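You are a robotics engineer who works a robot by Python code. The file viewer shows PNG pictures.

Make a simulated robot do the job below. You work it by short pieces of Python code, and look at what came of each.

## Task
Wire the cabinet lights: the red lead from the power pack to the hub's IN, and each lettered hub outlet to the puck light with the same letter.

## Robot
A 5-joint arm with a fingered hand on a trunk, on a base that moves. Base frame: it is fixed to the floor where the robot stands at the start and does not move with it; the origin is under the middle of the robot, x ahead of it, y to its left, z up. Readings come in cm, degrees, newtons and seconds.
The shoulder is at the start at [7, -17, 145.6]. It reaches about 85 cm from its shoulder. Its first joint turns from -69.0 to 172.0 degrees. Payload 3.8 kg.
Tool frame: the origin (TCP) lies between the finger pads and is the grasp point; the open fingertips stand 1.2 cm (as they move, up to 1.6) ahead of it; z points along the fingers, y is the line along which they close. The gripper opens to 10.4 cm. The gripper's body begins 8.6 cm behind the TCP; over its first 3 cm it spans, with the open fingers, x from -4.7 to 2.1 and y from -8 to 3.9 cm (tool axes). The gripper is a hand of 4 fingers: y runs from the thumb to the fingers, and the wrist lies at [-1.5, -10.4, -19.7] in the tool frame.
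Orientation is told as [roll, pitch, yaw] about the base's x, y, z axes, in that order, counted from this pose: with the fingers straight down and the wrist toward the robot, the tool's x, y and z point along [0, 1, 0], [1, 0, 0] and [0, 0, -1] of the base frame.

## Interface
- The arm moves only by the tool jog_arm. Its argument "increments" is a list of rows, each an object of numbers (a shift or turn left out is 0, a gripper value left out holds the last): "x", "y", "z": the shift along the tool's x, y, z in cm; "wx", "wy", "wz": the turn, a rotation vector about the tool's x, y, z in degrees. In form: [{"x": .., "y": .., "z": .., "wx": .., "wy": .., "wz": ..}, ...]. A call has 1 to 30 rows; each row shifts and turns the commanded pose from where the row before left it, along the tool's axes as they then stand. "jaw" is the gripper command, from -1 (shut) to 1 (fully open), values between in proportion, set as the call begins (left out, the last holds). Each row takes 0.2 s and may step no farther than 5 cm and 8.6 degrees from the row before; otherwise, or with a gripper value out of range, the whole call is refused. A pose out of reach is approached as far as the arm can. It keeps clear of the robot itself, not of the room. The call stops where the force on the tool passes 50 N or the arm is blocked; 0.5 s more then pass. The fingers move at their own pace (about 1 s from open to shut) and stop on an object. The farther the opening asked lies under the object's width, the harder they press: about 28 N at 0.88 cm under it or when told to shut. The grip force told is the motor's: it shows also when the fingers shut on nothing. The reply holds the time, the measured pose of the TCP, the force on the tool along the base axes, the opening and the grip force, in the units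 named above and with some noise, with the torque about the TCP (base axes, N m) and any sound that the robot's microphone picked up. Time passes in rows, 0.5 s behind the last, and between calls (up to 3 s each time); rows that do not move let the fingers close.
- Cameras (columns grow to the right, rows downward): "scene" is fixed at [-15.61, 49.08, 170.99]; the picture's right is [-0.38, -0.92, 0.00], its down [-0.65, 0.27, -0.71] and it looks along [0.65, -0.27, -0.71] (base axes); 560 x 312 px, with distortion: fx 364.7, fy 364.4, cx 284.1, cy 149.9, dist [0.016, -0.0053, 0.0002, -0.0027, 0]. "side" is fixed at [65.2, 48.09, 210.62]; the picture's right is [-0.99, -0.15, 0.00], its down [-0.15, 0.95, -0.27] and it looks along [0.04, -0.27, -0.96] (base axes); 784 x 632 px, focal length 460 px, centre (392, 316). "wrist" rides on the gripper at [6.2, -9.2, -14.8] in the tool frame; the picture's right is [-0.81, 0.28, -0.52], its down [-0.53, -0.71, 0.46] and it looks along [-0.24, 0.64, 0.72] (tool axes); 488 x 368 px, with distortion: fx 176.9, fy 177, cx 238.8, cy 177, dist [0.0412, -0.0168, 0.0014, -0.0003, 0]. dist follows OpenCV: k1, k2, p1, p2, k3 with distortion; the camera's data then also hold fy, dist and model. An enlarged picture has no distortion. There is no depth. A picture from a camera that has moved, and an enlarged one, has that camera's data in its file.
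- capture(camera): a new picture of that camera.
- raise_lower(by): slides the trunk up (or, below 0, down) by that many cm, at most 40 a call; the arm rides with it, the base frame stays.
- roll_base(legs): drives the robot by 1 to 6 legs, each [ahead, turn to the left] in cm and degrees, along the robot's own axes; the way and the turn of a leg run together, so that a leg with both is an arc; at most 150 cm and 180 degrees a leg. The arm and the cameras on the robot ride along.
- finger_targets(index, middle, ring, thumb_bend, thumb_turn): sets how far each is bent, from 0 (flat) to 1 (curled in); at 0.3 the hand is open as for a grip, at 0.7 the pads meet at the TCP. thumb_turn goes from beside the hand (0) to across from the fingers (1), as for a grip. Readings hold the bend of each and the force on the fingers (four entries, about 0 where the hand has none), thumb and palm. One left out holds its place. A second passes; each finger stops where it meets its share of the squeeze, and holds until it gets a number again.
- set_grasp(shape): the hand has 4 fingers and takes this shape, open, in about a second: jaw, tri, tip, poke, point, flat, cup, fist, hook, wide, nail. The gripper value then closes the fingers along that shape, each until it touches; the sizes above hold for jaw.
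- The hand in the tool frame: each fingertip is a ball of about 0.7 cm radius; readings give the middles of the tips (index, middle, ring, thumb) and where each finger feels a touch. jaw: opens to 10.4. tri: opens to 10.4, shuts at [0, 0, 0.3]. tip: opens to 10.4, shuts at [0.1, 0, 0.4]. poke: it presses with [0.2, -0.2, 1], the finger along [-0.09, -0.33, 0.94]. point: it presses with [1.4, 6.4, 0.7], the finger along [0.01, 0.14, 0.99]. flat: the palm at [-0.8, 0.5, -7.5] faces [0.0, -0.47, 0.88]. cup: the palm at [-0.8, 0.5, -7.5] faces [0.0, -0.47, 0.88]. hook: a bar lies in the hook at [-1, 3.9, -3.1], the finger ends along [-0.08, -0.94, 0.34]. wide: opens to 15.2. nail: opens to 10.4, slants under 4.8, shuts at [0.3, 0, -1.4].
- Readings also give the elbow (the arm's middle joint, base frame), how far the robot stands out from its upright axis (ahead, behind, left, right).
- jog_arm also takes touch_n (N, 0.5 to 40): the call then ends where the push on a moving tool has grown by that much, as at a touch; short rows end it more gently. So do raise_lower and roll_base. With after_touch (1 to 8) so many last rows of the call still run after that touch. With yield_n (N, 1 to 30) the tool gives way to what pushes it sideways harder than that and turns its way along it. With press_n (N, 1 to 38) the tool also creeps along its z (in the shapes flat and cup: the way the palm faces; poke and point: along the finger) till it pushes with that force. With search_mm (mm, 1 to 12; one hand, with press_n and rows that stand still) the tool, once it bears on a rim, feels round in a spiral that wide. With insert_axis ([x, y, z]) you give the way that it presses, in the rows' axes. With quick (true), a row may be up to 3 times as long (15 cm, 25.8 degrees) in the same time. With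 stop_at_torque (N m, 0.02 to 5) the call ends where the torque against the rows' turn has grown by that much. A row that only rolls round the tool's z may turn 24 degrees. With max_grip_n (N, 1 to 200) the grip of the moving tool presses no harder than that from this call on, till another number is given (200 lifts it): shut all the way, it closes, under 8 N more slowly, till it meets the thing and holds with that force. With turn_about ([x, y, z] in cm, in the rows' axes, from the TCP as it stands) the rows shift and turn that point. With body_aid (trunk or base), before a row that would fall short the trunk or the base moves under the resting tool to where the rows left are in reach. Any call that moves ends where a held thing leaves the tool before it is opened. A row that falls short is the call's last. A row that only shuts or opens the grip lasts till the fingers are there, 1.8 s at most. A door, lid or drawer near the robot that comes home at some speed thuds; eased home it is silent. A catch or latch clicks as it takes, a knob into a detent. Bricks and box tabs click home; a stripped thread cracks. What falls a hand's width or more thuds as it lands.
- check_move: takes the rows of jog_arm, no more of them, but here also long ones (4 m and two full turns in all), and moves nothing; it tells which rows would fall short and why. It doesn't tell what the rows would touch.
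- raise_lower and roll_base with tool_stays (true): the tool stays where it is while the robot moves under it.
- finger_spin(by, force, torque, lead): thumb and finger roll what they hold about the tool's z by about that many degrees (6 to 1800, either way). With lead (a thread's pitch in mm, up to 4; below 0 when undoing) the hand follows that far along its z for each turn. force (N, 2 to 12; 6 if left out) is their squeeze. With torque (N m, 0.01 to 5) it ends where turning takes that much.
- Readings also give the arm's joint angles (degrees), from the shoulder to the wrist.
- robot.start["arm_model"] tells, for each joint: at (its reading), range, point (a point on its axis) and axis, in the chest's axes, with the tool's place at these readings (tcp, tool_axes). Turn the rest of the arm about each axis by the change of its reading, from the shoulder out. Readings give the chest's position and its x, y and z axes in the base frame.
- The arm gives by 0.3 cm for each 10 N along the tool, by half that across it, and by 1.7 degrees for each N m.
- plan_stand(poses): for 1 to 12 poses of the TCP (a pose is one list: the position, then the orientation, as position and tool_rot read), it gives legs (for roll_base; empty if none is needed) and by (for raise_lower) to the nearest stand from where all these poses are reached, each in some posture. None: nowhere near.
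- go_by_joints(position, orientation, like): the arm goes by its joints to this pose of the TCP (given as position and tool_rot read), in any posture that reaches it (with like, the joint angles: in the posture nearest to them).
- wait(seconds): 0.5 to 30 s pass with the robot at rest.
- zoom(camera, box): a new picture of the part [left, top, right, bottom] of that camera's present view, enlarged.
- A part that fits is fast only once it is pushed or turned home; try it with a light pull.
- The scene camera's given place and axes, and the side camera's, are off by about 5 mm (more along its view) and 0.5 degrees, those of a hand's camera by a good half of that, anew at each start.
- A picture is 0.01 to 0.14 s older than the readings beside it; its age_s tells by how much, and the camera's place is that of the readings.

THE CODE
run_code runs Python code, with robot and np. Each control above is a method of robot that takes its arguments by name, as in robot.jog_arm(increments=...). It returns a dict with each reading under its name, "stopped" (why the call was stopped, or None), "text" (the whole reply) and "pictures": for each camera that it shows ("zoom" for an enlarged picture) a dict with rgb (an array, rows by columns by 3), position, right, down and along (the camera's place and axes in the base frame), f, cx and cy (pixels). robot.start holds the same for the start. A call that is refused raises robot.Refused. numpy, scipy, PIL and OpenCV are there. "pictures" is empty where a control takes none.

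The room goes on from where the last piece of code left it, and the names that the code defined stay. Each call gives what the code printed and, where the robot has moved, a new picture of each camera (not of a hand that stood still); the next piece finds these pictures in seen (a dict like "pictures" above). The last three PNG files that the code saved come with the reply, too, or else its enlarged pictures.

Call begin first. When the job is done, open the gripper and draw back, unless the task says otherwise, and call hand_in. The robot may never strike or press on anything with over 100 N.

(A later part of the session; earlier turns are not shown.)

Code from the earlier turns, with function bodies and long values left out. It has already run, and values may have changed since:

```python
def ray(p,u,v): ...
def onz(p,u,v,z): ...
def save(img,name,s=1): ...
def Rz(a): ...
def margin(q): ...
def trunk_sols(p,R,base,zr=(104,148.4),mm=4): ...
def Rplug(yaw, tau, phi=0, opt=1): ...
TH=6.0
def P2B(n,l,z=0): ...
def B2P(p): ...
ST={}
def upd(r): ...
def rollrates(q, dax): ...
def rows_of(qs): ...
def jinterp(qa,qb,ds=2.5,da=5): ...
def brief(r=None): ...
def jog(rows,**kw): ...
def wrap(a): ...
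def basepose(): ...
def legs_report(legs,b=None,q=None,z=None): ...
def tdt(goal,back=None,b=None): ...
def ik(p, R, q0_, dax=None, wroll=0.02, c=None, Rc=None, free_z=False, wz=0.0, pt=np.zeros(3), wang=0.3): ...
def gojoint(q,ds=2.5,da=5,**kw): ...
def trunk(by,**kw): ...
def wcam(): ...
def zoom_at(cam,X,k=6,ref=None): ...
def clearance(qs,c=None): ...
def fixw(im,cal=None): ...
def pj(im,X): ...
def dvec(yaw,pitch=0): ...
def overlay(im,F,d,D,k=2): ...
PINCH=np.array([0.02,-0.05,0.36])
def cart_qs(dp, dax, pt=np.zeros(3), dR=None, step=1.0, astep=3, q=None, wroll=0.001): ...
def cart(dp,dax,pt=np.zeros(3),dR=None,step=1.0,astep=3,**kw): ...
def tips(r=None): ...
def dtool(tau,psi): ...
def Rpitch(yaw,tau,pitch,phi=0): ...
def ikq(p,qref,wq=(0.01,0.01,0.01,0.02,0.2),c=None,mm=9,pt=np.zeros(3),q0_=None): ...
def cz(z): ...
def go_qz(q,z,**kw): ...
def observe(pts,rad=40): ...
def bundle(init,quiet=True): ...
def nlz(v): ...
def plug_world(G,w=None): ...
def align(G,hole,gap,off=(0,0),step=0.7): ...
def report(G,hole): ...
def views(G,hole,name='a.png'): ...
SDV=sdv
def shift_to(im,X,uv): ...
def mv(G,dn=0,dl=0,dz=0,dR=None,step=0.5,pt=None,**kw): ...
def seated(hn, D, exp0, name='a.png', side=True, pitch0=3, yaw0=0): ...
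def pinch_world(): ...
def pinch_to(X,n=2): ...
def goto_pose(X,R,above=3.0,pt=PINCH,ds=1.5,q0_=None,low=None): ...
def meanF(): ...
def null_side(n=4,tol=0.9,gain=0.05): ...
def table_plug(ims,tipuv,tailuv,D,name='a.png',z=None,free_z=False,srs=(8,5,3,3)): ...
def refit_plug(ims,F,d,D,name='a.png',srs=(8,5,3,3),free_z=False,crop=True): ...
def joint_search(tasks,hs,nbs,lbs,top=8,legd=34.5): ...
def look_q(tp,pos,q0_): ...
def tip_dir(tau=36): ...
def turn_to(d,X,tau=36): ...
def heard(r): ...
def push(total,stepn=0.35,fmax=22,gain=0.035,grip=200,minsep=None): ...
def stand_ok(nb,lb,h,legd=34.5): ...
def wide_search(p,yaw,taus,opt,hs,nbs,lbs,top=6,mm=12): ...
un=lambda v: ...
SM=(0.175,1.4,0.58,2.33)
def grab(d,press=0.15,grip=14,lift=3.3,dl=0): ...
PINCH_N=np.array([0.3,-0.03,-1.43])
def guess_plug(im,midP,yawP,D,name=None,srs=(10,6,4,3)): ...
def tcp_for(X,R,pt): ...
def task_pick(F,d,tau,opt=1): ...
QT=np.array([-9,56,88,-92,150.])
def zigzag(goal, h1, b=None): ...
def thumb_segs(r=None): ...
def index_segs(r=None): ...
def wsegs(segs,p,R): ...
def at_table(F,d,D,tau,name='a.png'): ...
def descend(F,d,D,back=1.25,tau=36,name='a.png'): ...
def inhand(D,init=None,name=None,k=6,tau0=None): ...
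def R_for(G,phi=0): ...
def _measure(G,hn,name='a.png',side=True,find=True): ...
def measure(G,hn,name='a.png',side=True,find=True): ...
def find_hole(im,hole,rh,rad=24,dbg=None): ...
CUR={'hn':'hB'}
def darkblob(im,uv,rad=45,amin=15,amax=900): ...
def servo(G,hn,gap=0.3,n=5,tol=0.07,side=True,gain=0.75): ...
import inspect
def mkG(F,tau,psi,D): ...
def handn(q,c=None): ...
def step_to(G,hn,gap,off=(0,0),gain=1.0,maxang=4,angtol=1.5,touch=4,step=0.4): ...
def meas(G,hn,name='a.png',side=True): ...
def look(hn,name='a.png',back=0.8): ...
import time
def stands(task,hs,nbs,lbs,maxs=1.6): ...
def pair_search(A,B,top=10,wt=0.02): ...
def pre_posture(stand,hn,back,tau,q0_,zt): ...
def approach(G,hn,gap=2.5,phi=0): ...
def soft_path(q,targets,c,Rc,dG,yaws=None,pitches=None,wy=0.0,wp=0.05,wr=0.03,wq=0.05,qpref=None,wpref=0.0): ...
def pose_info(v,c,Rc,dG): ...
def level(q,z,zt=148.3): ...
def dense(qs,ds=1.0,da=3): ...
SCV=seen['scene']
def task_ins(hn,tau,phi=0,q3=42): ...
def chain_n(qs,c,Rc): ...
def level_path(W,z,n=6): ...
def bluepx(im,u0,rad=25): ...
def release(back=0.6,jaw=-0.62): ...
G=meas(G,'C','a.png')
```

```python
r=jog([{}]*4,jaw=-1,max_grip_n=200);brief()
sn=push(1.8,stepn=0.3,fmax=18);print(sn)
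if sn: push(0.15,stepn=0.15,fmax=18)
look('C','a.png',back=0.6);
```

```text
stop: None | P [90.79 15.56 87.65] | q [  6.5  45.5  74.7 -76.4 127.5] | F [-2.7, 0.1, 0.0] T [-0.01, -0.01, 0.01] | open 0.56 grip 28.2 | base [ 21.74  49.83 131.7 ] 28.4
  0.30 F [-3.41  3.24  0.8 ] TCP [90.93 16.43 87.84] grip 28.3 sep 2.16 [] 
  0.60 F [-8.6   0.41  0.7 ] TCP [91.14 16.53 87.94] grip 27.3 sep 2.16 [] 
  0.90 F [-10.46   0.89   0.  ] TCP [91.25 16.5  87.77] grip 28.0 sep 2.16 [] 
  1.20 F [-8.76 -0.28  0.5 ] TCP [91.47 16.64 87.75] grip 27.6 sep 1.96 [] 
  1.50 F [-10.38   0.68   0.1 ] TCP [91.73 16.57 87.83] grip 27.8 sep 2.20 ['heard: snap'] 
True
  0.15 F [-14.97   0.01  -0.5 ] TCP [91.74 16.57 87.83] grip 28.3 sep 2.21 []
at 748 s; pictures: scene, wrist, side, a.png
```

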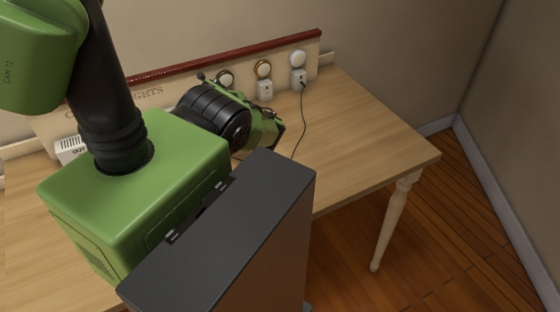

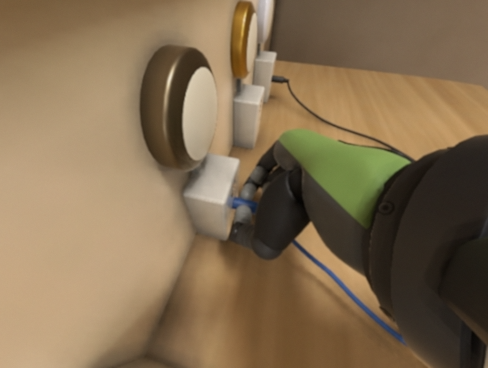

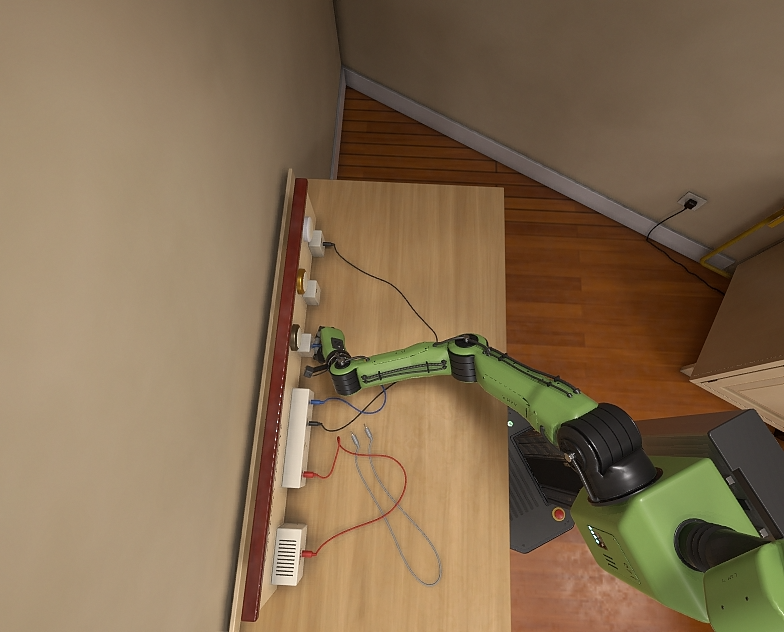

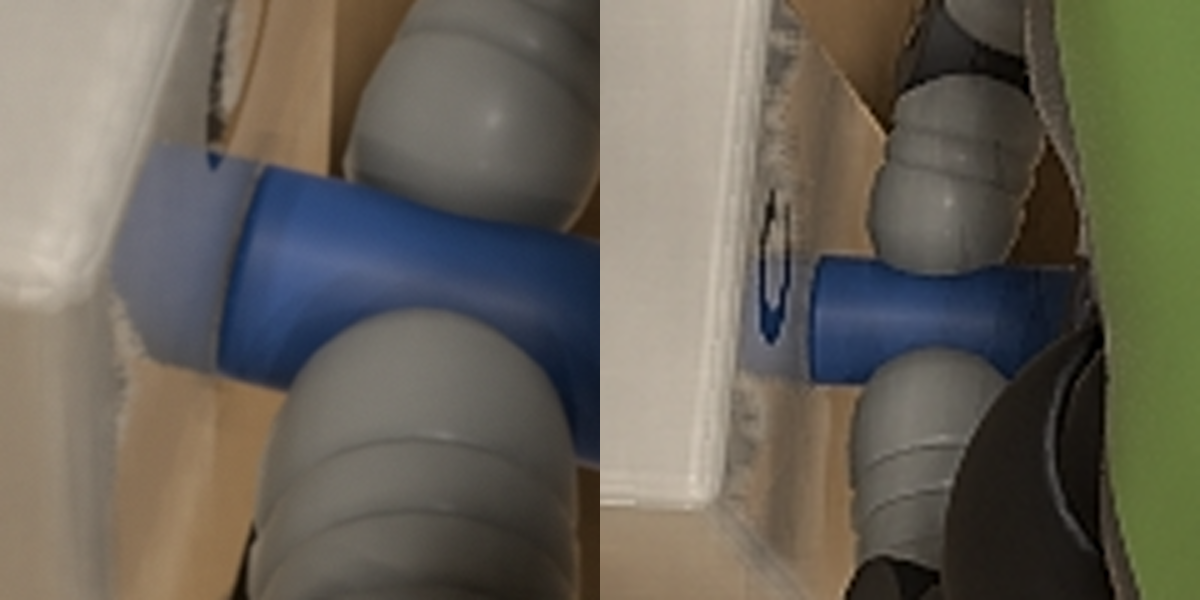

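```python
release(0.7)
look('C','b.png')
trunk(148-ST['c'][2]);brief()
s=zoom_at('side',P2B(78,39,85.6),6,SDV);SG=(0.175,1.4,0.58,2.33)
save(s['rgb'],'c.png')
def from_px(tip,tail,D=SM,name=None):
    A_=onz(SDV,*tip,85.6);B_=onz(SDV,*tail,85.6);d=(A_-B_)/np.linalg.norm(A_-B_)
    return refit_plug([s],A_-1.4*d,d,D,name,(14,10,6,4,3))
Fg1,dg1=from_px((351.5,432.5),(357,444.5));Fg2,dg2=from_px((365,425.5),(370,438))
o=np.maximum(overlay(s,Fg1,dg1,SM,2),0);o2=overlay(s,Fg2,dg2,SM,2);m=(o2[...,1]==255)&(o2[...,0]==0);o[m]=o2[m];save(o[332:932,484:1084],'a.png',1.5)
```

```text
moved: stop None | F [-3.14  0.8  -0.8 ] | TCP [91.68 16.57 87.83] grip 27.9 
stop: None | P [91.85 15.63 87.84] | q [  9.4  44.8  71.6 -75.4 125.5] | F [-1.0, 0.7, 2.3] T [-0.01, -0.01, 0.04] | open 2.06 grip 0.1 | base [ 21.67  49.84 131.68] 28.4
stop: None | P [87.11 15.66 92.79] | q [ -1.4  51.   91.3 -90.3 130.6] | F [0.1, -0.2, 0.9] T [-0.01, -0.03, -0.01] | open 2.06 grip 0.1 | base [ 21.7   49.85 131.67] 28.4
stop: None | P [ 87.12  15.6  109.13] | q [ -1.3  51.3  91.5 -90.8 130.5] | F [0.8, -0.5, -0.6] T [0.03, -0.03, 0.0] | open 2.06 grip 0.1 | base [ 21.85  49.76 147.54] 28.4
plug mid [75.   47.95 85.6 ] P [79.6  39.85 85.6 ] yaw base -53.1 P -59.1 pitch -0.0 res 0.22
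plug mid [71.89 45.62 85.6 ] P [76.26 37.85 85.6 ] yaw base -53.1 P -59.1 pitch -0.0 res 0.25
at 756 s; pictures: scene, wrist, side, b.png, c.png, a.png
```

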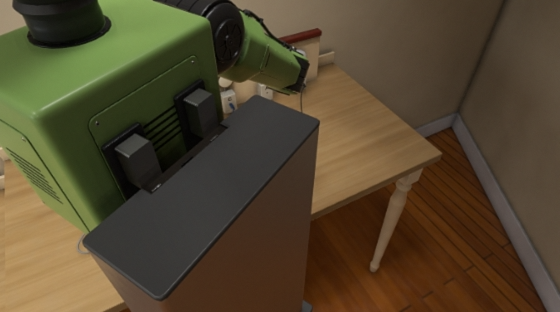

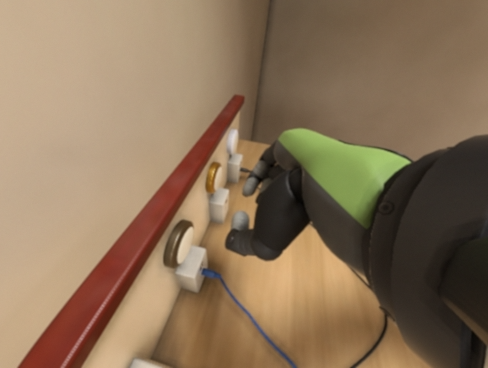

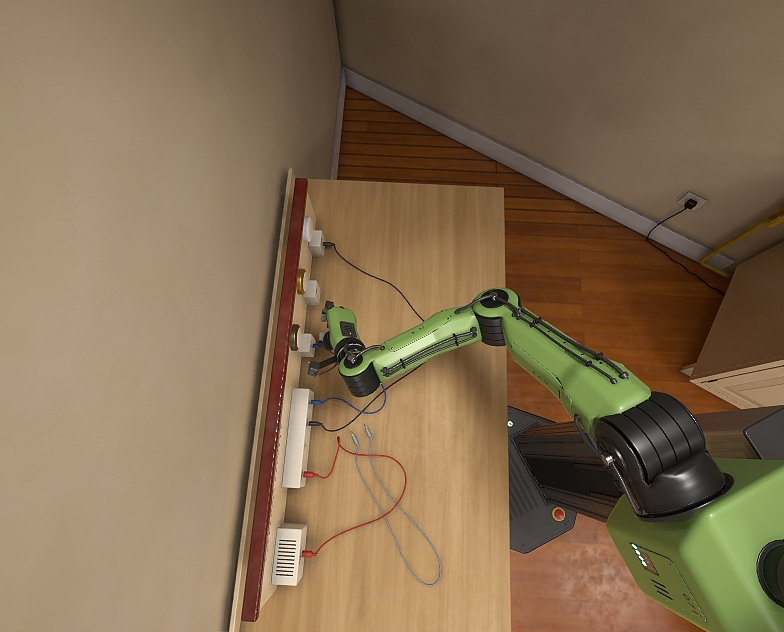

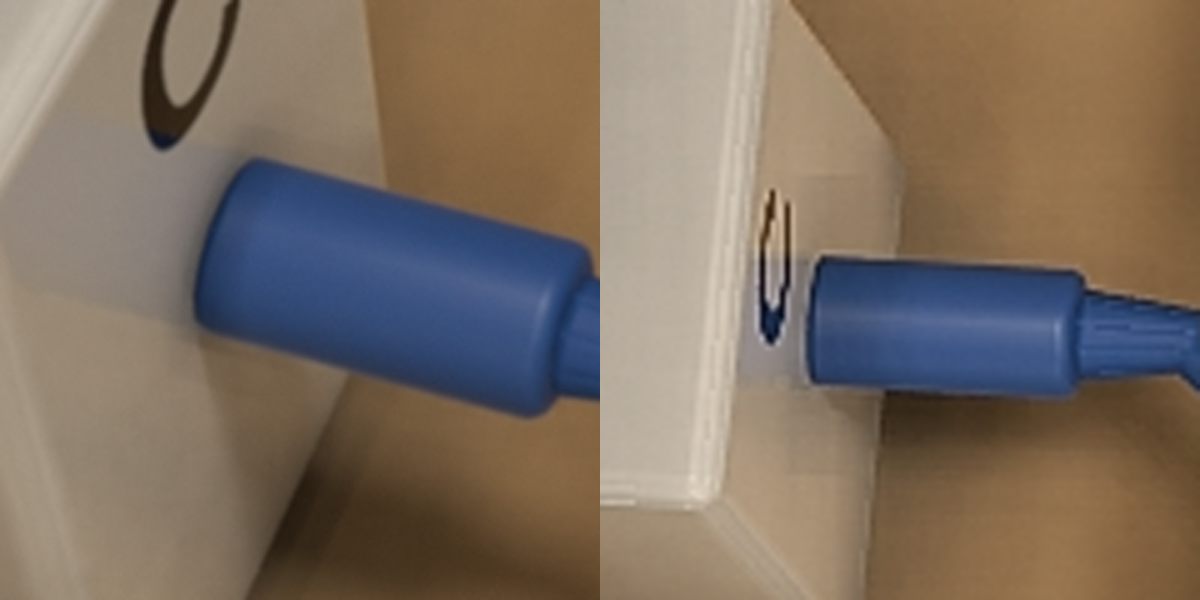

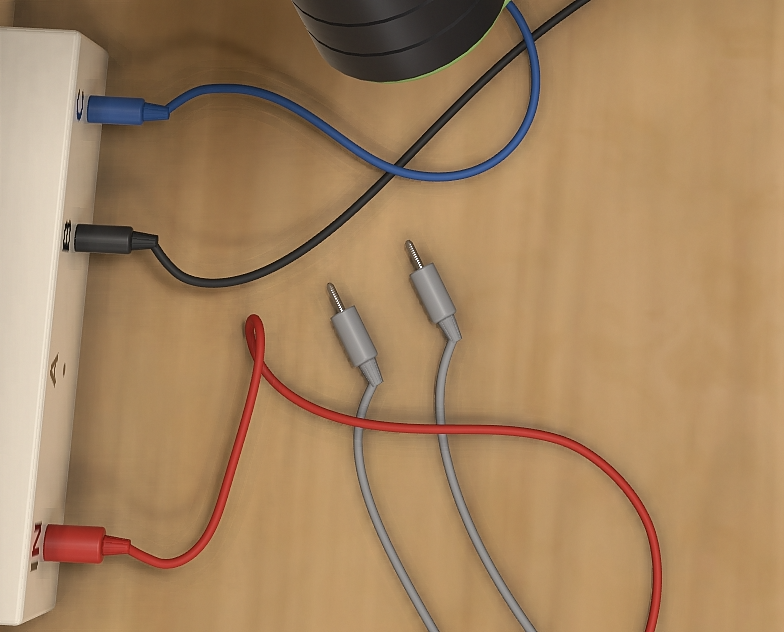

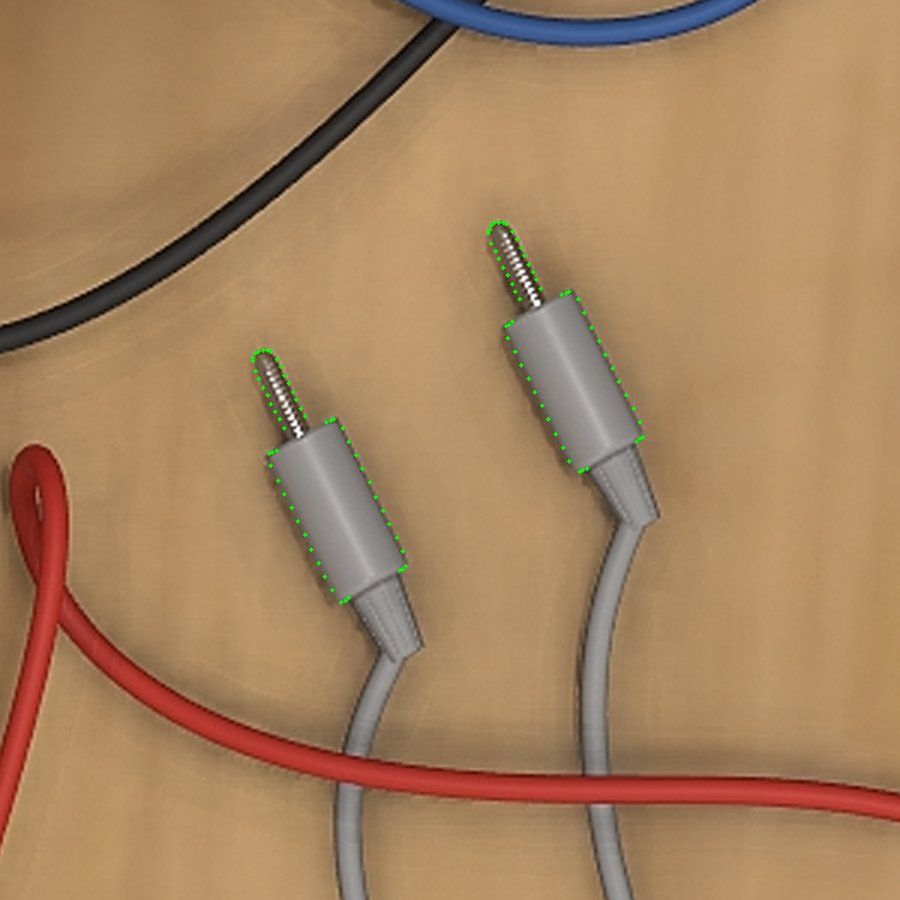

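```python
def sols(Pp,hyaw,tau,stand,phi=0,zr=(110,143),mm=8):
    R=Rplug(hyaw,tau,phi);p=tcp_for([Pp[0],Pp[1],85.8],R,PINCH_N);out=[]
    for z,q,E in trunk_sols(p,R,stand,zr=zr,mm=mm):
        if E[2]<99 or q[2]<25: continue
        out.append((np.abs(rollrates(q,Rz(hyaw-stand[2])@[1,0,0])).max(),z,q,E))
    return sorted(out,key=lambda k:k[0])
t0=time.time();res=[]
for tau in (-20,0,20):
  for h in range(40,131,10):
    for nb in range(4,30,4):
      for lb in range(0,66,5):
        if not stand_ok(nb,lb,h): continue
        a=sols((76.3,37.9),121,tau,(nb,lb,h))
        if not a: continue
        b=sols((78,39),180,tau,(nb,lb,h))
        if b: res.append((max(a[0][0],b[0][0]),tau,(nb,lb,h),round(a[0][1]),a[0][2].round(0).tolist(),round(b[0][1]),b[0][2].round(0).tolist()))
res.sort(key=lambda k:k[0])
for k in res[:15]: print(round(k[0],1),*k[1:])
print(len(res),time.time()-t0)
```

```text
1.4 -20 (20, 15, 90) 142 [-29.0, 47.0, 86.0, -61.0, 74.0] 142 [-40.0, 56.0, 75.0, -4.0, 42.0]
1.8 -20 (20, 10, 90) 141 [-19.0, 44.0, 82.0, -64.0, 67.0] 136 [-45.0, 68.0, 85.0, -12.0, 55.0]
1.8 -20 (20, 25, 80) 138 [-41.0, 55.0, 102.0, -62.0, 79.0] 142 [-43.0, 56.0, 79.0, -0.0, 35.0]
2.0 -20 (20, 20, 80) 138 [-29.0, 48.0, 98.0, -66.0, 68.0] 137 [-45.0, 65.0, 88.0, -9.0, 44.0]
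2.2 -20 (24, 30, 70) 132 [-44.0, 61.0, 120.0, -73.0, 78.0] 139 [-47.0, 60.0, 94.0, -8.0, 32.0]
2.4 -20 (16, 25, 80) 141 [-33.0, 50.0, 87.0, -53.0, 72.0] 139 [-44.0, 62.0, 75.0, 4.0, 41.0]
2.4 -20 (24, 25, 70) 131 [-30.0, 50.0, 118.0, -79.0, 62.0] 134 [-48.0, 70.0, 104.0, -17.0, 42.0]
2.6 -20 (16, 20, 80) 141 [-23.0, 46.0, 84.0, -56.0, 63.0] 135 [-46.0, 70.0, 83.0, -3.0, 50.0]
2.8 -20 (8, 5, 70) 123 [26.0, 36.0, 76.0, -79.0, 23.0] 111 [-51.0, 124.0, 76.0, 11.0, 96.0]
2.8 -20 (16, 30, 80) 138 [-50.0, 62.0, 95.0, -51.0, 90.0] 142 [-43.0, 56.0, 66.0, 13.0, 35.0]
2.8 -20 (20, 15, 80) 137 [-19.0, 44.0, 96.0, -71.0, 59.0] 132 [-47.0, 77.0, 95.0, -15.0, 57.0]
2.9 -20 (20, 30, 70) 135 [-38.0, 55.0, 108.0, -64.0, 70.0] 137 [-47.0, 66.0, 90.0, -3.0, 38.0]
3.1 -20 (16, 0, 80) 126 [14.0, 39.0, 85.0, -85.0, 37.0] 119 [-54.0, 115.0, 88.0, -8.0, 95.0]
3.1 -20 (8, 15, 60) 126 [19.0, 32.0, 82.0, -75.0, 19.0] 110 [-46.0, 124.0, 84.0, 10.0, 89.0]
3.3 -20 (20, 25, 70) 135 [-26.0, 47.0, 106.0, -69.0, 58.0] 133 [-48.0, 75.0, 97.0, -10.0, 47.0]
278 12.65885591506958
at 756 s; pictures: none, as the robot has not moved
```

```python
t0=time.time()
for Pp in [(79,38),(70,37),(78,7)]:
  for yw_ in (-50,-40,-30,-20):
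    best=[]
    for h in range(-10,61,10):
      for nb in range(4,30,4):
        for lb in range(36,76,4):
          if not stand_ok(nb,lb,h): continue
          a=sols(Pp,yw_,26,(nb,lb,h),mm=6)
          if a: best.append((round(a[0][0],1),(nb,lb,h),round(a[0][1]),a[0][2].round(0).tolist()))
    best.sort();print(Pp,yw_,len(best),best[:2])
print(time.time()-t0)
```

```text
(79, 38) -50 6 [(np.float64(1.7), (12, 64, 40), 128, [26.0, 42.0, 50.0, -109.0, 159.0]), (np.float64(1.7), (12, 68, 40), 131, [26.0, 43.0, 39.0, -98.0, 158.0])]
(79, 38) -40 13 [(np.float64(1.5), (12, 56, 50), 138, [22.0, 38.0, 35.0, -91.0, 163.0]), (np.float64(1.5), (12, 64, 40), 130, [19.0, 42.0, 56.0, -104.0, 154.0])]
(79, 38) -30 23 [(np.float64(1.2), (16, 56, 50), 143, [8.0, 35.0, 49.0, -88.0, 164.0]), (np.float64(1.3), (16, 52, 50), 139, [8.0, 35.0, 60.0, -99.0, 164.0])]
(79, 38) -20 34 [(np.float64(1.0), (20, 52, 50), 139, [-5.0, 35.0, 78.0, -100.0, 163.0]), (np.float64(1.1), (16, 52, 50), 138, [1.0, 37.0, 71.0, -98.0, 159.0])]
(70, 37) -50 5 [(np.float64(1.5), (8, 64, 40), 139, [19.0, 36.0, 41.0, -95.0, 166.0]), (np.float64(1.5), (8, 68, 40), 140, [22.0, 38.0, 30.0, -86.0, 163.0])]
(70, 37) -40 11 [(np.float64(1.2), (12, 64, 40), 142, [6.0, 34.0, 55.0, -92.0, 165.0]), (np.float64(1.3), (8, 64, 40), 139, [12.0, 37.0, 52.0, -94.0, 161.0])]
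(70, 37) -30 17 [(np.float64(1.0), (16, 60, 40), 138, [-8.0, 35.0, 84.0, -104.0, 165.0]), (np.float64(1.1), (12, 60, 40), 137, [-1.0, 36.0, 78.0, -103.0, 161.0])]
(70, 37) -20 23 [(np.float64(1.0), (8, 64, 40), 138, [-1.0, 40.0, 69.0, -88.0, 152.0]), (np.float64(1.0), (12, 60, 40), 136, [-7.0, 39.0, 86.0, -100.0, 156.0])]
(78, 7) -50 23 [(np.float64(1.2), (28, 48, 20), 133, [4.0, 38.0, 79.0, -108.0, 157.0]), (np.float64(1.3), (24, 40, 30), 138, [6.0, 34.0, 66.0, -103.0, 165.0])]
(78, 7) -40 32 [(np.float64(1.0), (28, 40, 30), 139, [-6.0, 35.0, 80.0, -101.0, 164.0]), (np.float64(1.1), (24, 40, 30), 136, [-0.0, 37.0, 76.0, -103.0, 160.0])]
(78, 7) -30 45 [(np.float64(0.9), (28, 48, 20), 133, [-7.0, 41.0, 89.0, -98.0, 148.0]), (np.float64(1.0), (24, 40, 30), 136, [-6.0, 39.0, 84.0, -99.0, 155.0])]
(78, 7) -20 59 [(np.float64(0.9), (24, 36, 30), 130, [-9.0, 41.0, 100.0, -107.0, 150.0]), (np.float64(0.9), (24, 48, 20), 131, [-4.0, 43.0, 88.0, -92.0, 139.0])]
17.511557817459106
at 756 s; pictures: none, as the robot has not moved
```

```python
t0=time.time()
for nm,Pp in [('g1',(79.55,39.95)),('g2',(76.2,37.95))]:
  for yw_ in (-59,-54):
    best=[]
    for tau in (26,29):
     for h in range(28,50,4):
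      for nb in range(6,17,2):
        for lb in range(60,84,3):
          if not stand_ok(nb,lb,h,35): continue
          a=sols(Pp,yw_,tau,(nb,lb,h),mm=3)
          for k in a: best.append((-round(min(margin(k[2]),(k[2][2]-22)/2),1),round(k[0],1),tau,(nb,lb,h),round(k[1]),k[2].round(0).tolist(),k[3].round(0).tolist()))
    best.sort();print(nm,yw_,len(best))
    for k in best[:5]: print('   ',*k)
print(time.time()-t0)
```

```text
g1 -59 16
    -6.6 1.8 29 (10, 69, 44) 124 [34.0, 49.0, 35.0, -107.0, 161.0] [55.0, 53.0, 107.0]
    -5.9 1.8 26 (12, 63, 44) 129 [34.0, 42.0, 34.0, -106.0, 166.0] [56.0, 51.0, 110.0]
    -5.5 1.8 26 (10, 66, 44) 124 [36.0, 47.0, 36.0, -110.0, 160.0] [56.0, 52.0, 107.0]
    -5.5 1.8 29 (8, 66, 48) 121 [36.0, 52.0, 33.0, -109.0, 160.0] [55.0, 53.0, 106.0]
    -5.4 1.8 29 (12, 66, 44) 129 [31.0, 44.0, 34.0, -104.0, 167.0] [56.0, 52.0, 110.0]
g1 -54 39
    -7.7 1.9 29 (8, 72, 44) 120 [34.0, 54.0, 37.0, -106.0, 153.0] [54.0, 54.0, 105.0]
    -7.6 1.7 26 (12, 63, 44) 131 [30.0, 41.0, 37.0, -104.0, 164.0] [55.0, 50.0, 110.0]
    -7.2 1.7 29 (12, 66, 44) 131 [27.0, 43.0, 37.0, -101.0, 165.0] [55.0, 52.0, 110.0]
    -7.1 1.8 26 (10, 66, 44) 126 [33.0, 46.0, 36.0, -105.0, 159.0] [55.0, 52.0, 108.0]
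    -6.9 1.8 29 (10, 66, 44) 125 [30.0, 47.0, 43.0, -108.0, 161.0] [54.0, 51.0, 106.0]
g2 -59 37
    -8.1 1.8 29 (8, 72, 40) 123 [32.0, 50.0, 38.0, -106.0, 158.0] [52.0, 53.0, 106.0]
    -7.6 1.8 29 (10, 69, 40) 129 [29.0, 44.0, 37.0, -103.0, 164.0] [52.0, 52.0, 109.0]
    -7.5 1.7 26 (10, 66, 40) 129 [31.0, 42.0, 37.0, -105.0, 163.0] [53.0, 50.0, 109.0]
    -6.3 1.8 26 (8, 69, 40) 124 [34.0, 48.0, 39.0, -109.0, 158.0] [52.0, 51.0, 106.0]
    -6.3 1.9 29 (6, 69, 44) 121 [35.0, 52.0, 35.0, -107.0, 158.0] [52.0, 52.0, 106.0]
g2 -54 57
    -10.2 1.7 26 (10, 72, 36) 127 [28.0, 45.0, 44.0, -105.0, 155.0] [51.0, 51.0, 107.0]
    -9.4 1.9 29 (8, 78, 36) 119 [31.0, 53.0, 44.0, -106.0, 149.0] [50.0, 54.0, 103.0]
    -9.3 1.9 26 (8, 78, 36) 119 [34.0, 53.0, 41.0, -105.0, 146.0] [51.0, 54.0, 104.0]
    -9.2 1.9 29 (6, 75, 40) 118 [33.0, 55.0, 40.0, -105.0, 150.0] [50.0, 54.0, 104.0]
    -9.1 1.7 26 (10, 66, 40) 131 [28.0, 42.0, 40.0, -103.0, 161.0] [52.0, 49.0, 110.0]
4.291034698486328
at 756 s; pictures: none, as the robot has not moved
```

```python
r=upd(robot.roll_base(legs=[[-14,0]]));brief()
qs=jinterp(ST['q'],QT);print(clearance(qs));gojoint(QT)
b=basepose();print(b)
goal=(11,66.5,43)
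for legs in (tdt(goal),zigzag(goal,100),zigzag(goal,115)):
    print(np.round(legs,1).tolist());m=legs_report(legs)
```

```text
stop: None | P [ 74.91   9.02 109.33] | q [ -1.2  51.3  91.6 -90.9 130.5] | F [-0.1, 0.0, -0.1] T [-0.01, -0.01, 0.03] | open 2.06 grip 0.1 | base [  9.41  43.1  147.58] 28.5
[ 77.48 109.29 121.8 ]
[ 9.61 43.19 28.52]
[[0.0, 58.1], [23.3, 0.0], [0.0, -43.6]]
end [11.  66.5 43. ] hand max n 88.4 hand l range 1.0 97.0 n min 72.0 hand z 109.5 column max n 23.6 leg dist 36.5 base n min 10.0
[[0.0, 71.5], [19.2, 0.0], [0.0, -57.0], [6.5, 0.0]]
end [11.  66.5 43. ] hand max n 87.0 hand l range 1.0 108.0 n min 66.0 hand z 109.5 column max n 25.7 leg dist 36.5 base n min 6.0
[[0.0, 86.5], [16.9, 0.0], [0.0, -72.0], [11.7, 0.0]]
end [11.  66.5 43. ] hand max n 87.0 hand l range 1.0 118.0 n min 48.0 hand z 109.5 column max n 29.4 leg dist 36.5 base n min 2.0
at 759 s; pictures: scene, wrist, side
```

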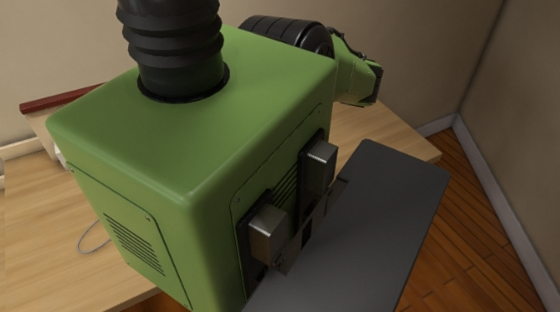

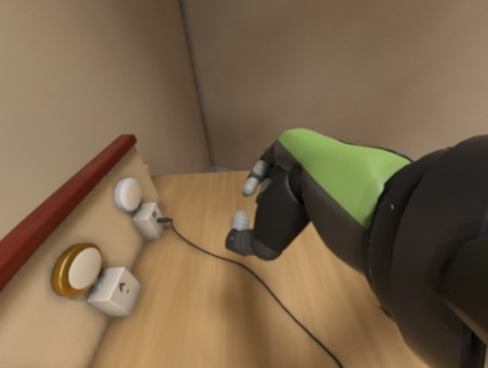

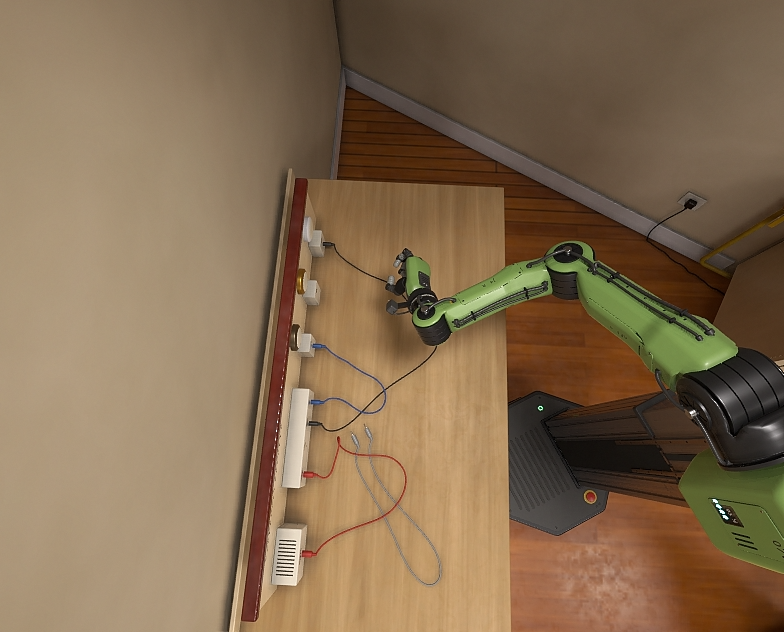

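```python
def drive_to(goal,maxn=91,back=None):
    legs=tdt(goal,back);m=legs_report(legs);assert m[0]<maxn and m[1]<35 and m[2]>34.5,m
    if abs(legs[0][1])>0 and len(legs)>1:
        r=upd(robot.roll_base(legs=[legs[0]]));assert not r['stopped'],r['stopped']
    b=basepose();d=np.array(goal[:2])-b[:2];L=d@dvec(b[2])[:2];side=d@dvec(b[2]+90)[:2]
    turn=2*np.degrees(np.arctan(side/L)) if abs(L)>6 else 0
    r=upd(robot.roll_base(legs=[[float(L),float(np.clip(turn,-8,8))]]));assert not r['stopped'],r['stopped']
    r=upd(robot.roll_base(legs=[[0,float(wrap(goal[2]-basepose()[2]))]]));brief();print(basepose())
drive_to((11,66.5,43))
for yw_ in (-59,-55): print(yw_,[(round(k[0],1),round(k[1],1),k[2].round(1)) for k in sols((79.55,39.95),yw_,27,basepose(),mm=0)])
```

```text
end [11.  66.5 43. ] hand max n 88.4 hand l range 1.0 97.0 n min 72.0 hand z 109.5 column max n 23.6 leg dist 36.5 base n min 10.0
stop: None | P [ 82.19  42.36 108.88] | q [ -8.9  56.2  87.8 -91.9 149.7] | F [0.5, 0.6, 0.0] T [0.01, 0.01, 0.04] | open 2.06 grip 0.0 | base [ 10.97  66.5  147.54] 43.7
[10.97 66.5  43.68]
-59 [(np.float64(1.8), np.float64(126.6), array([  34. ,   45.6,   33.7, -105.6,  162.8]))]
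-55 [(np.float64(1.8), np.float64(128.4), array([  31.3,   44.7,   34.9, -102.6,  161.5]))]
at 767 s; pictures: scene, wrist, side
```

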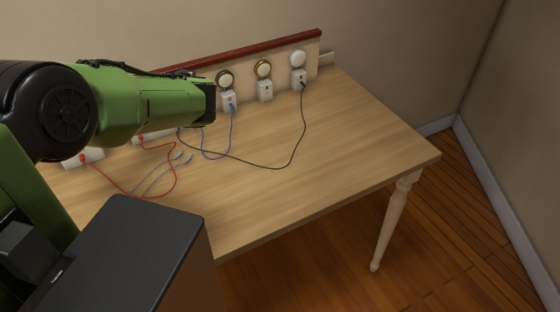

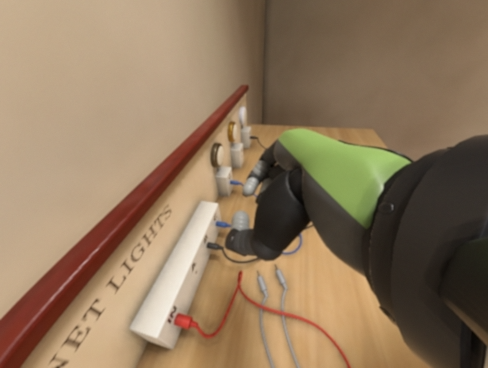

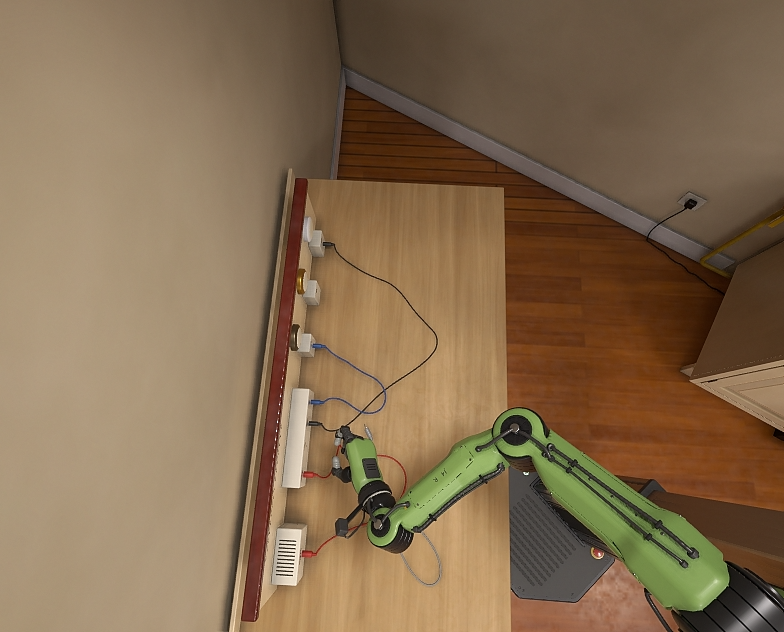

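```python
CUR['hn']=None
hy=-56.5+TH;X=Fg1-1.3*dg1;X[2]=85.8
v,e=ik(X,Rplug(hy,27),[32,45,34,-104,162],free_z=True,pt=PINCH);print(v,e);zf=ST['c'][2]+v[5]
qs=jinterp(ST['q'],v[:5]);print(clearance(qs),chain_n(qs,ST['c'],ST['Rc']));assert clearance(qs)[0]<93
r=gojoint(v[:5],ds=1.5,da=3);brief()
trunk(zf+10-ST['c'][2]);brief()
sc=zoom_at('scene',P2B(82,42,87),6,SCV);w1=fixw(zoom_at('wrist',P2B(82,42,87),3,wcam()));save(sc['rgb'],'a.png',2);save(w1['rgb'],'b.png',2)
```

```text
[  32.31   44.94   34.36 -103.59  162.04  -19.77] 1.4210854715202004e-14
[ 87.87 104.83 121.03] 88.74485339904926
stop: None | P [ 79.66  39.57 104.11] | q [  32.2   45.    34.3 -103.6  162.1] | F [0.6, -0.3, -0.7] T [0.0, -0.02, 0.01] | open 2.06 grip 0.0 | base [ 10.96  66.49 147.67] 43.7
stop: None | P [79.69 39.62 94.38] | q [  32.3   44.9   33.7 -102.9  162.1] | F [0.3, -0.6, 0.2] T [-0.01, -0.02, 0.03] | open 2.06 grip 0.1 | base [ 10.92  66.52 138.02] 43.7
at 773 s; pictures: scene, wrist, side, a.png, b.png
```

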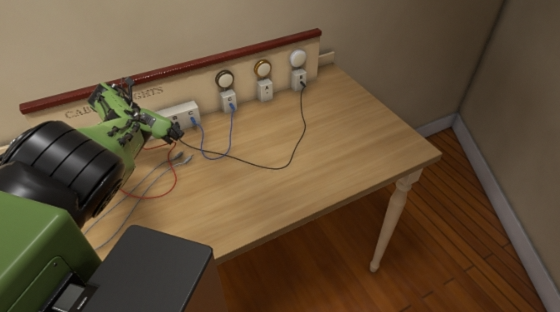

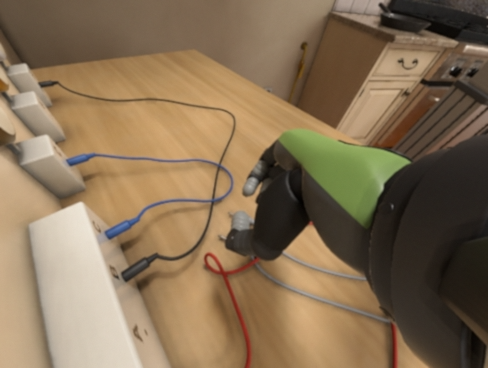

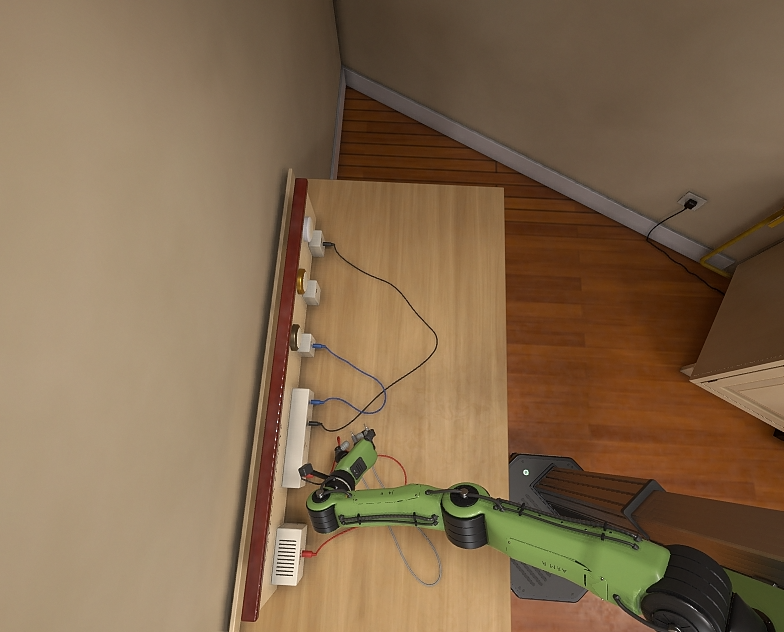

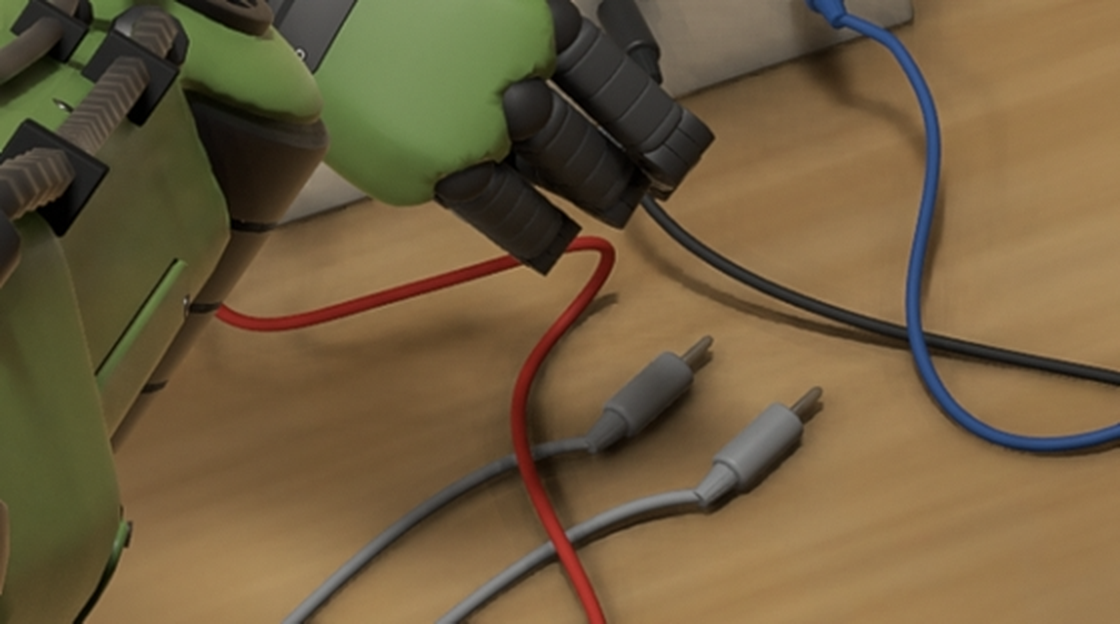

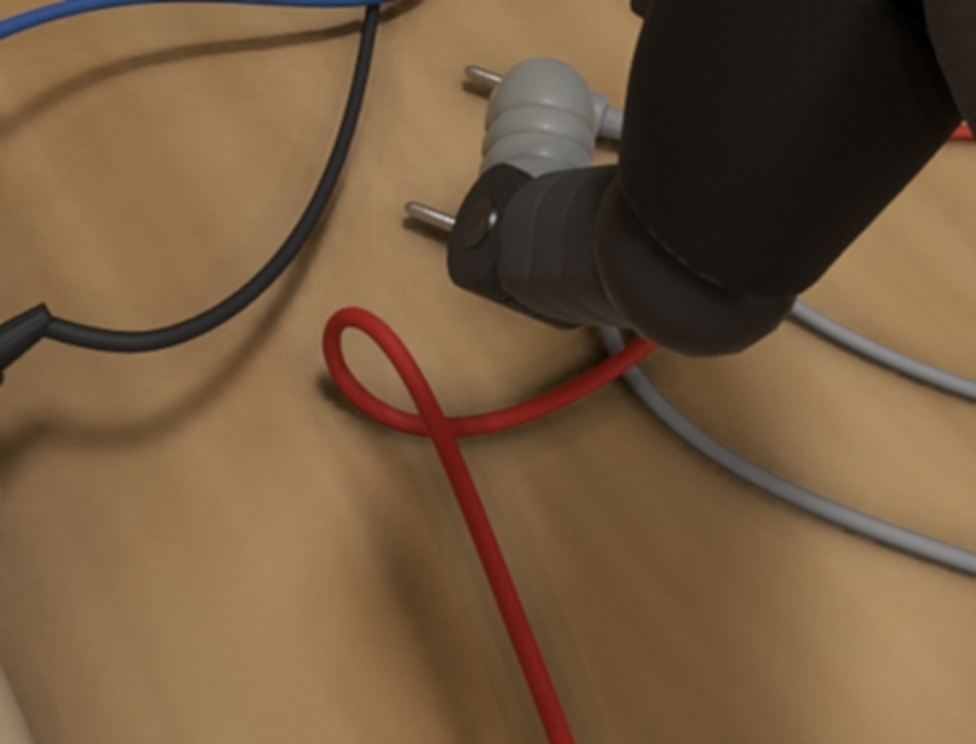

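```python
def redmask(im):
    a=im['rgb'].astype(int);return (a[...,0]>70)&(a[...,0]>2.2*a[...,1])
ms=redmask(s);msc=redmask(sc)
for uv in [(560,730),(520,620),(480,520),(440,425),(405,360),(375,325),(345,318),(332,350),(345,388),(390,420),(460,425),(540,408),(620,365)]:
    o,d=ray(w1,uv[0]/2,uv[1]/2);zz=np.arange(85.1,90,0.05);P=o+np.outer((zz-o[2])/d[2],d);u=np.round(pj(s,P)).astype(int)
    ok=ms[np.clip(u[:,1],0,631),np.clip(u[:,0],0,783)];lab=np.cumsum(np.r_[1,np.diff(ok.astype(int))!=0])
    print(uv,[B2P(P[(lab==k)].mean(0)).round(1).tolist() for k in np.unique(lab[ok])])
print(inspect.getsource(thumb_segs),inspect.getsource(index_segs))
```

```text
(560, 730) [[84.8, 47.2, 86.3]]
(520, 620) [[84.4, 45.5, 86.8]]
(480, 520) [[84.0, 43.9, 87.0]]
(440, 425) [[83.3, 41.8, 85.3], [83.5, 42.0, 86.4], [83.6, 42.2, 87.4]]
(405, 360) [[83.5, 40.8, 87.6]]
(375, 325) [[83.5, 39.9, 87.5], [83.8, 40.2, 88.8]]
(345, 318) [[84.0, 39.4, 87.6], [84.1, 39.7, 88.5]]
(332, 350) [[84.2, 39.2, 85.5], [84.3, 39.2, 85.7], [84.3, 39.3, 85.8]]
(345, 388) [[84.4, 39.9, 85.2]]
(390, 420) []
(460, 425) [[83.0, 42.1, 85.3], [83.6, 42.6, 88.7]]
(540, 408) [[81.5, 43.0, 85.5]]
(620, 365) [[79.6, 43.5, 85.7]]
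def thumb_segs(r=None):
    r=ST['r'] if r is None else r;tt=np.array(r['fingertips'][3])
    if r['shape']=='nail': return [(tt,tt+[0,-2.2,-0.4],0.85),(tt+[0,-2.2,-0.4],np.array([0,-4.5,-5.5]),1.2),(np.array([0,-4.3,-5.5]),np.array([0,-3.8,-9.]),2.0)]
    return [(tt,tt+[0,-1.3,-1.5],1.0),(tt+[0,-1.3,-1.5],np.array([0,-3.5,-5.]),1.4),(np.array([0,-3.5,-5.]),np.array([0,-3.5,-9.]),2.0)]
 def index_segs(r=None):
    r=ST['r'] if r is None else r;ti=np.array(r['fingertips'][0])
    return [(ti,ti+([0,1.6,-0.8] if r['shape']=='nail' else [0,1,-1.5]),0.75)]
at 773 s; pictures: none, as the robot has not moved
```

```python
jog([{}]*3,jaw=-0.68,max_grip_n=11)
sv=np.cross([0,0,1],dvec(hy));dT=dtool(27,0)
qsA=cart_qs(-2.5*sv,ST['R']@dT,pt=PINCH);print(qsA[-1],pose_info(qsA[-1],ST['c'],ST['Rc'],dT))
qsB=cart_qs(1.6*sv,ST['R']@dT,pt=PINCH);print(qsB[-1],pose_info(qsB[-1],ST['c'],ST['Rc'],dT))
r=jog(rows_of(qsA));brief()
r=trunk(87.45-pinch_world()[2],touch_n=2.5);brief();print(tips())
save(zoom_at('wrist',pinch_world()+1.5*sv,2.5,wcam())['rgb'],'a.png',2)
```

```text
[  28.79   45.29   36.25 -106.97  160.35] [ 77.41  38.57  95.69 -56.38  -0.5   -5.12]
[ 34.54  44.47  31.89 -99.88 163.23] [ 80.83  40.83  95.69 -56.35   0.22   3.54]
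stop: None | P [77.37 38.17 94.36] | q [  28.5   45.3   36.5 -106.8  160.5] | F [-1.1, 0.1, 0.7] T [0.0, 0.0, -0.01] | open 1.6 grip 0.0 | base [ 10.98  66.55 138.03] 43.7
stop: None | P [77.52 38.13 86.12] | q [  28.5   45.5   37.1 -107.5  160.3] | F [0.1, -0.7, 0.7] T [-0.03, -0.01, 0.01] | open 1.6 grip 0.0 | base [ 11.13  66.54 129.61] 43.7
[[71.86 45.33 87.56]
 [74.11 47.52 87.41]]
at 781 s; pictures: scene, wrist, side, a.png
```

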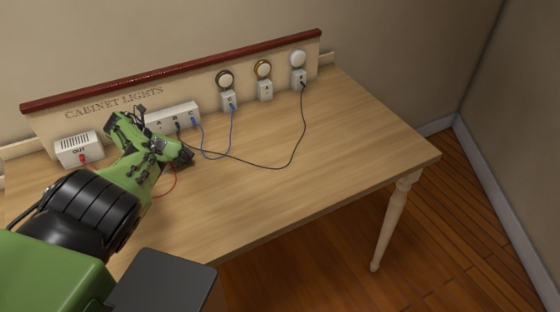

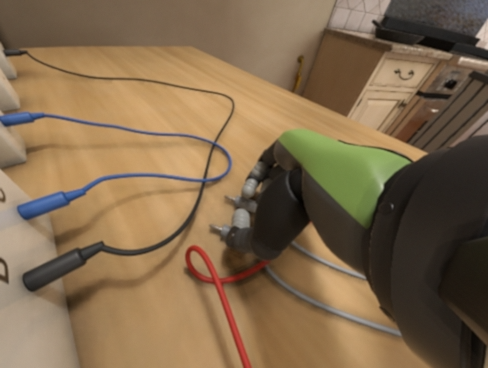

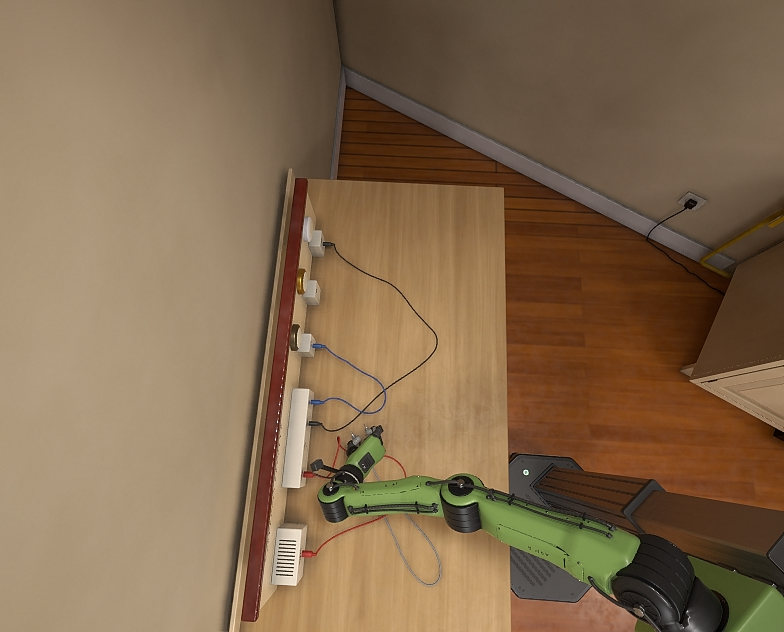

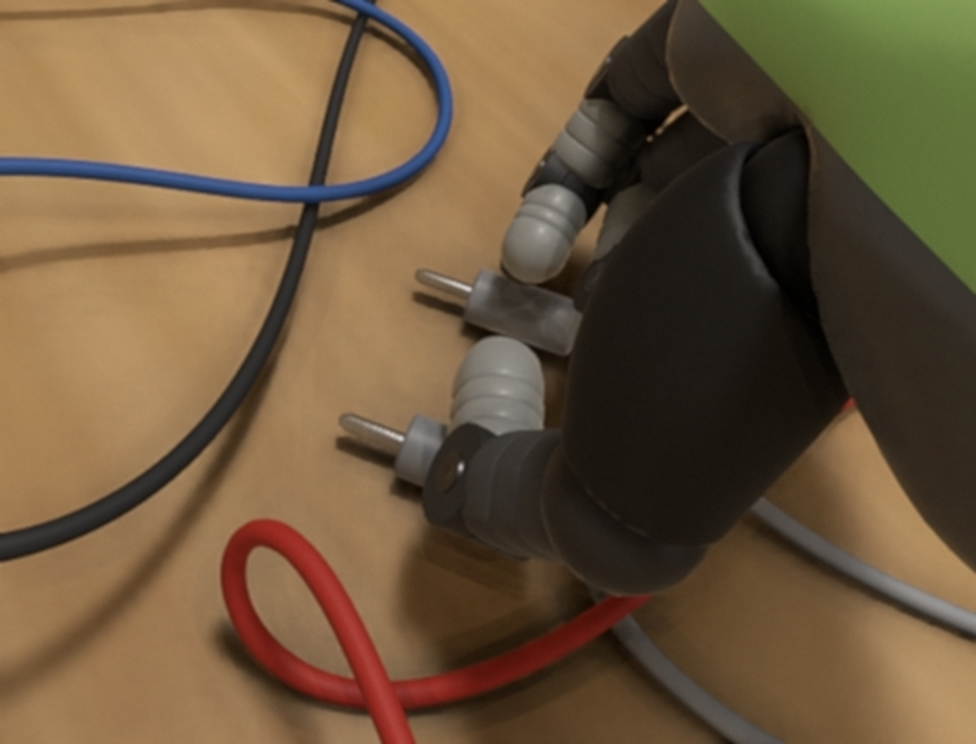

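```python
r=cart(4.8*sv+[0,0,-0.15],ST['R']@dT,pt=PINCH,step=0.5,touch_n=3);brief();print(tips())
save(zoom_at('wrist',pinch_world()+1.5*sv,2.0,wcam())['rgb'],'a.png',1.5)
e=X+0.2*sv-pinch_world();e[2]=0.15
r=cart(e,ST['R']@dT,pt=PINCH,step=0.5);brief();print(tips(),pose_info(ST['q'],ST['c'],ST['Rc'],dT))
save(zoom_at('wrist',pinch_world()+1.5*sv,2.0,wcam())['rgb'],'b.png',1.5)
```

```text
stop: None | P [81.69 41.11 85.92] | q [ 37.2  44.5  28.7 -98.  162.7] | F [0.0, 0.2, -0.5] T [0.0, -0.02, -0.03] | open 1.6 grip 0.1 | base [ 11.1   66.55 129.62] 43.7
[[75.52 48.58 87.1 ]
 [77.78 50.74 87.5 ]]
stop: None | P [80.06 39.78 85.98] | q [  33.1   44.9   32.9 -102.6  161.8] | F [-0.9, -0.3, -0.1] T [-0.01, 0.0, -0.01] | open 1.6 grip 0.1 | base [ 11.08  66.53 129.62] 43.7
[[74.1  47.16 87.28]
 [76.37 49.34 87.43]] [ 79.78  40.03  87.45 -56.55  -0.45   0.37]
at 785 s; pictures: scene, wrist, side, a.png, b.png
```

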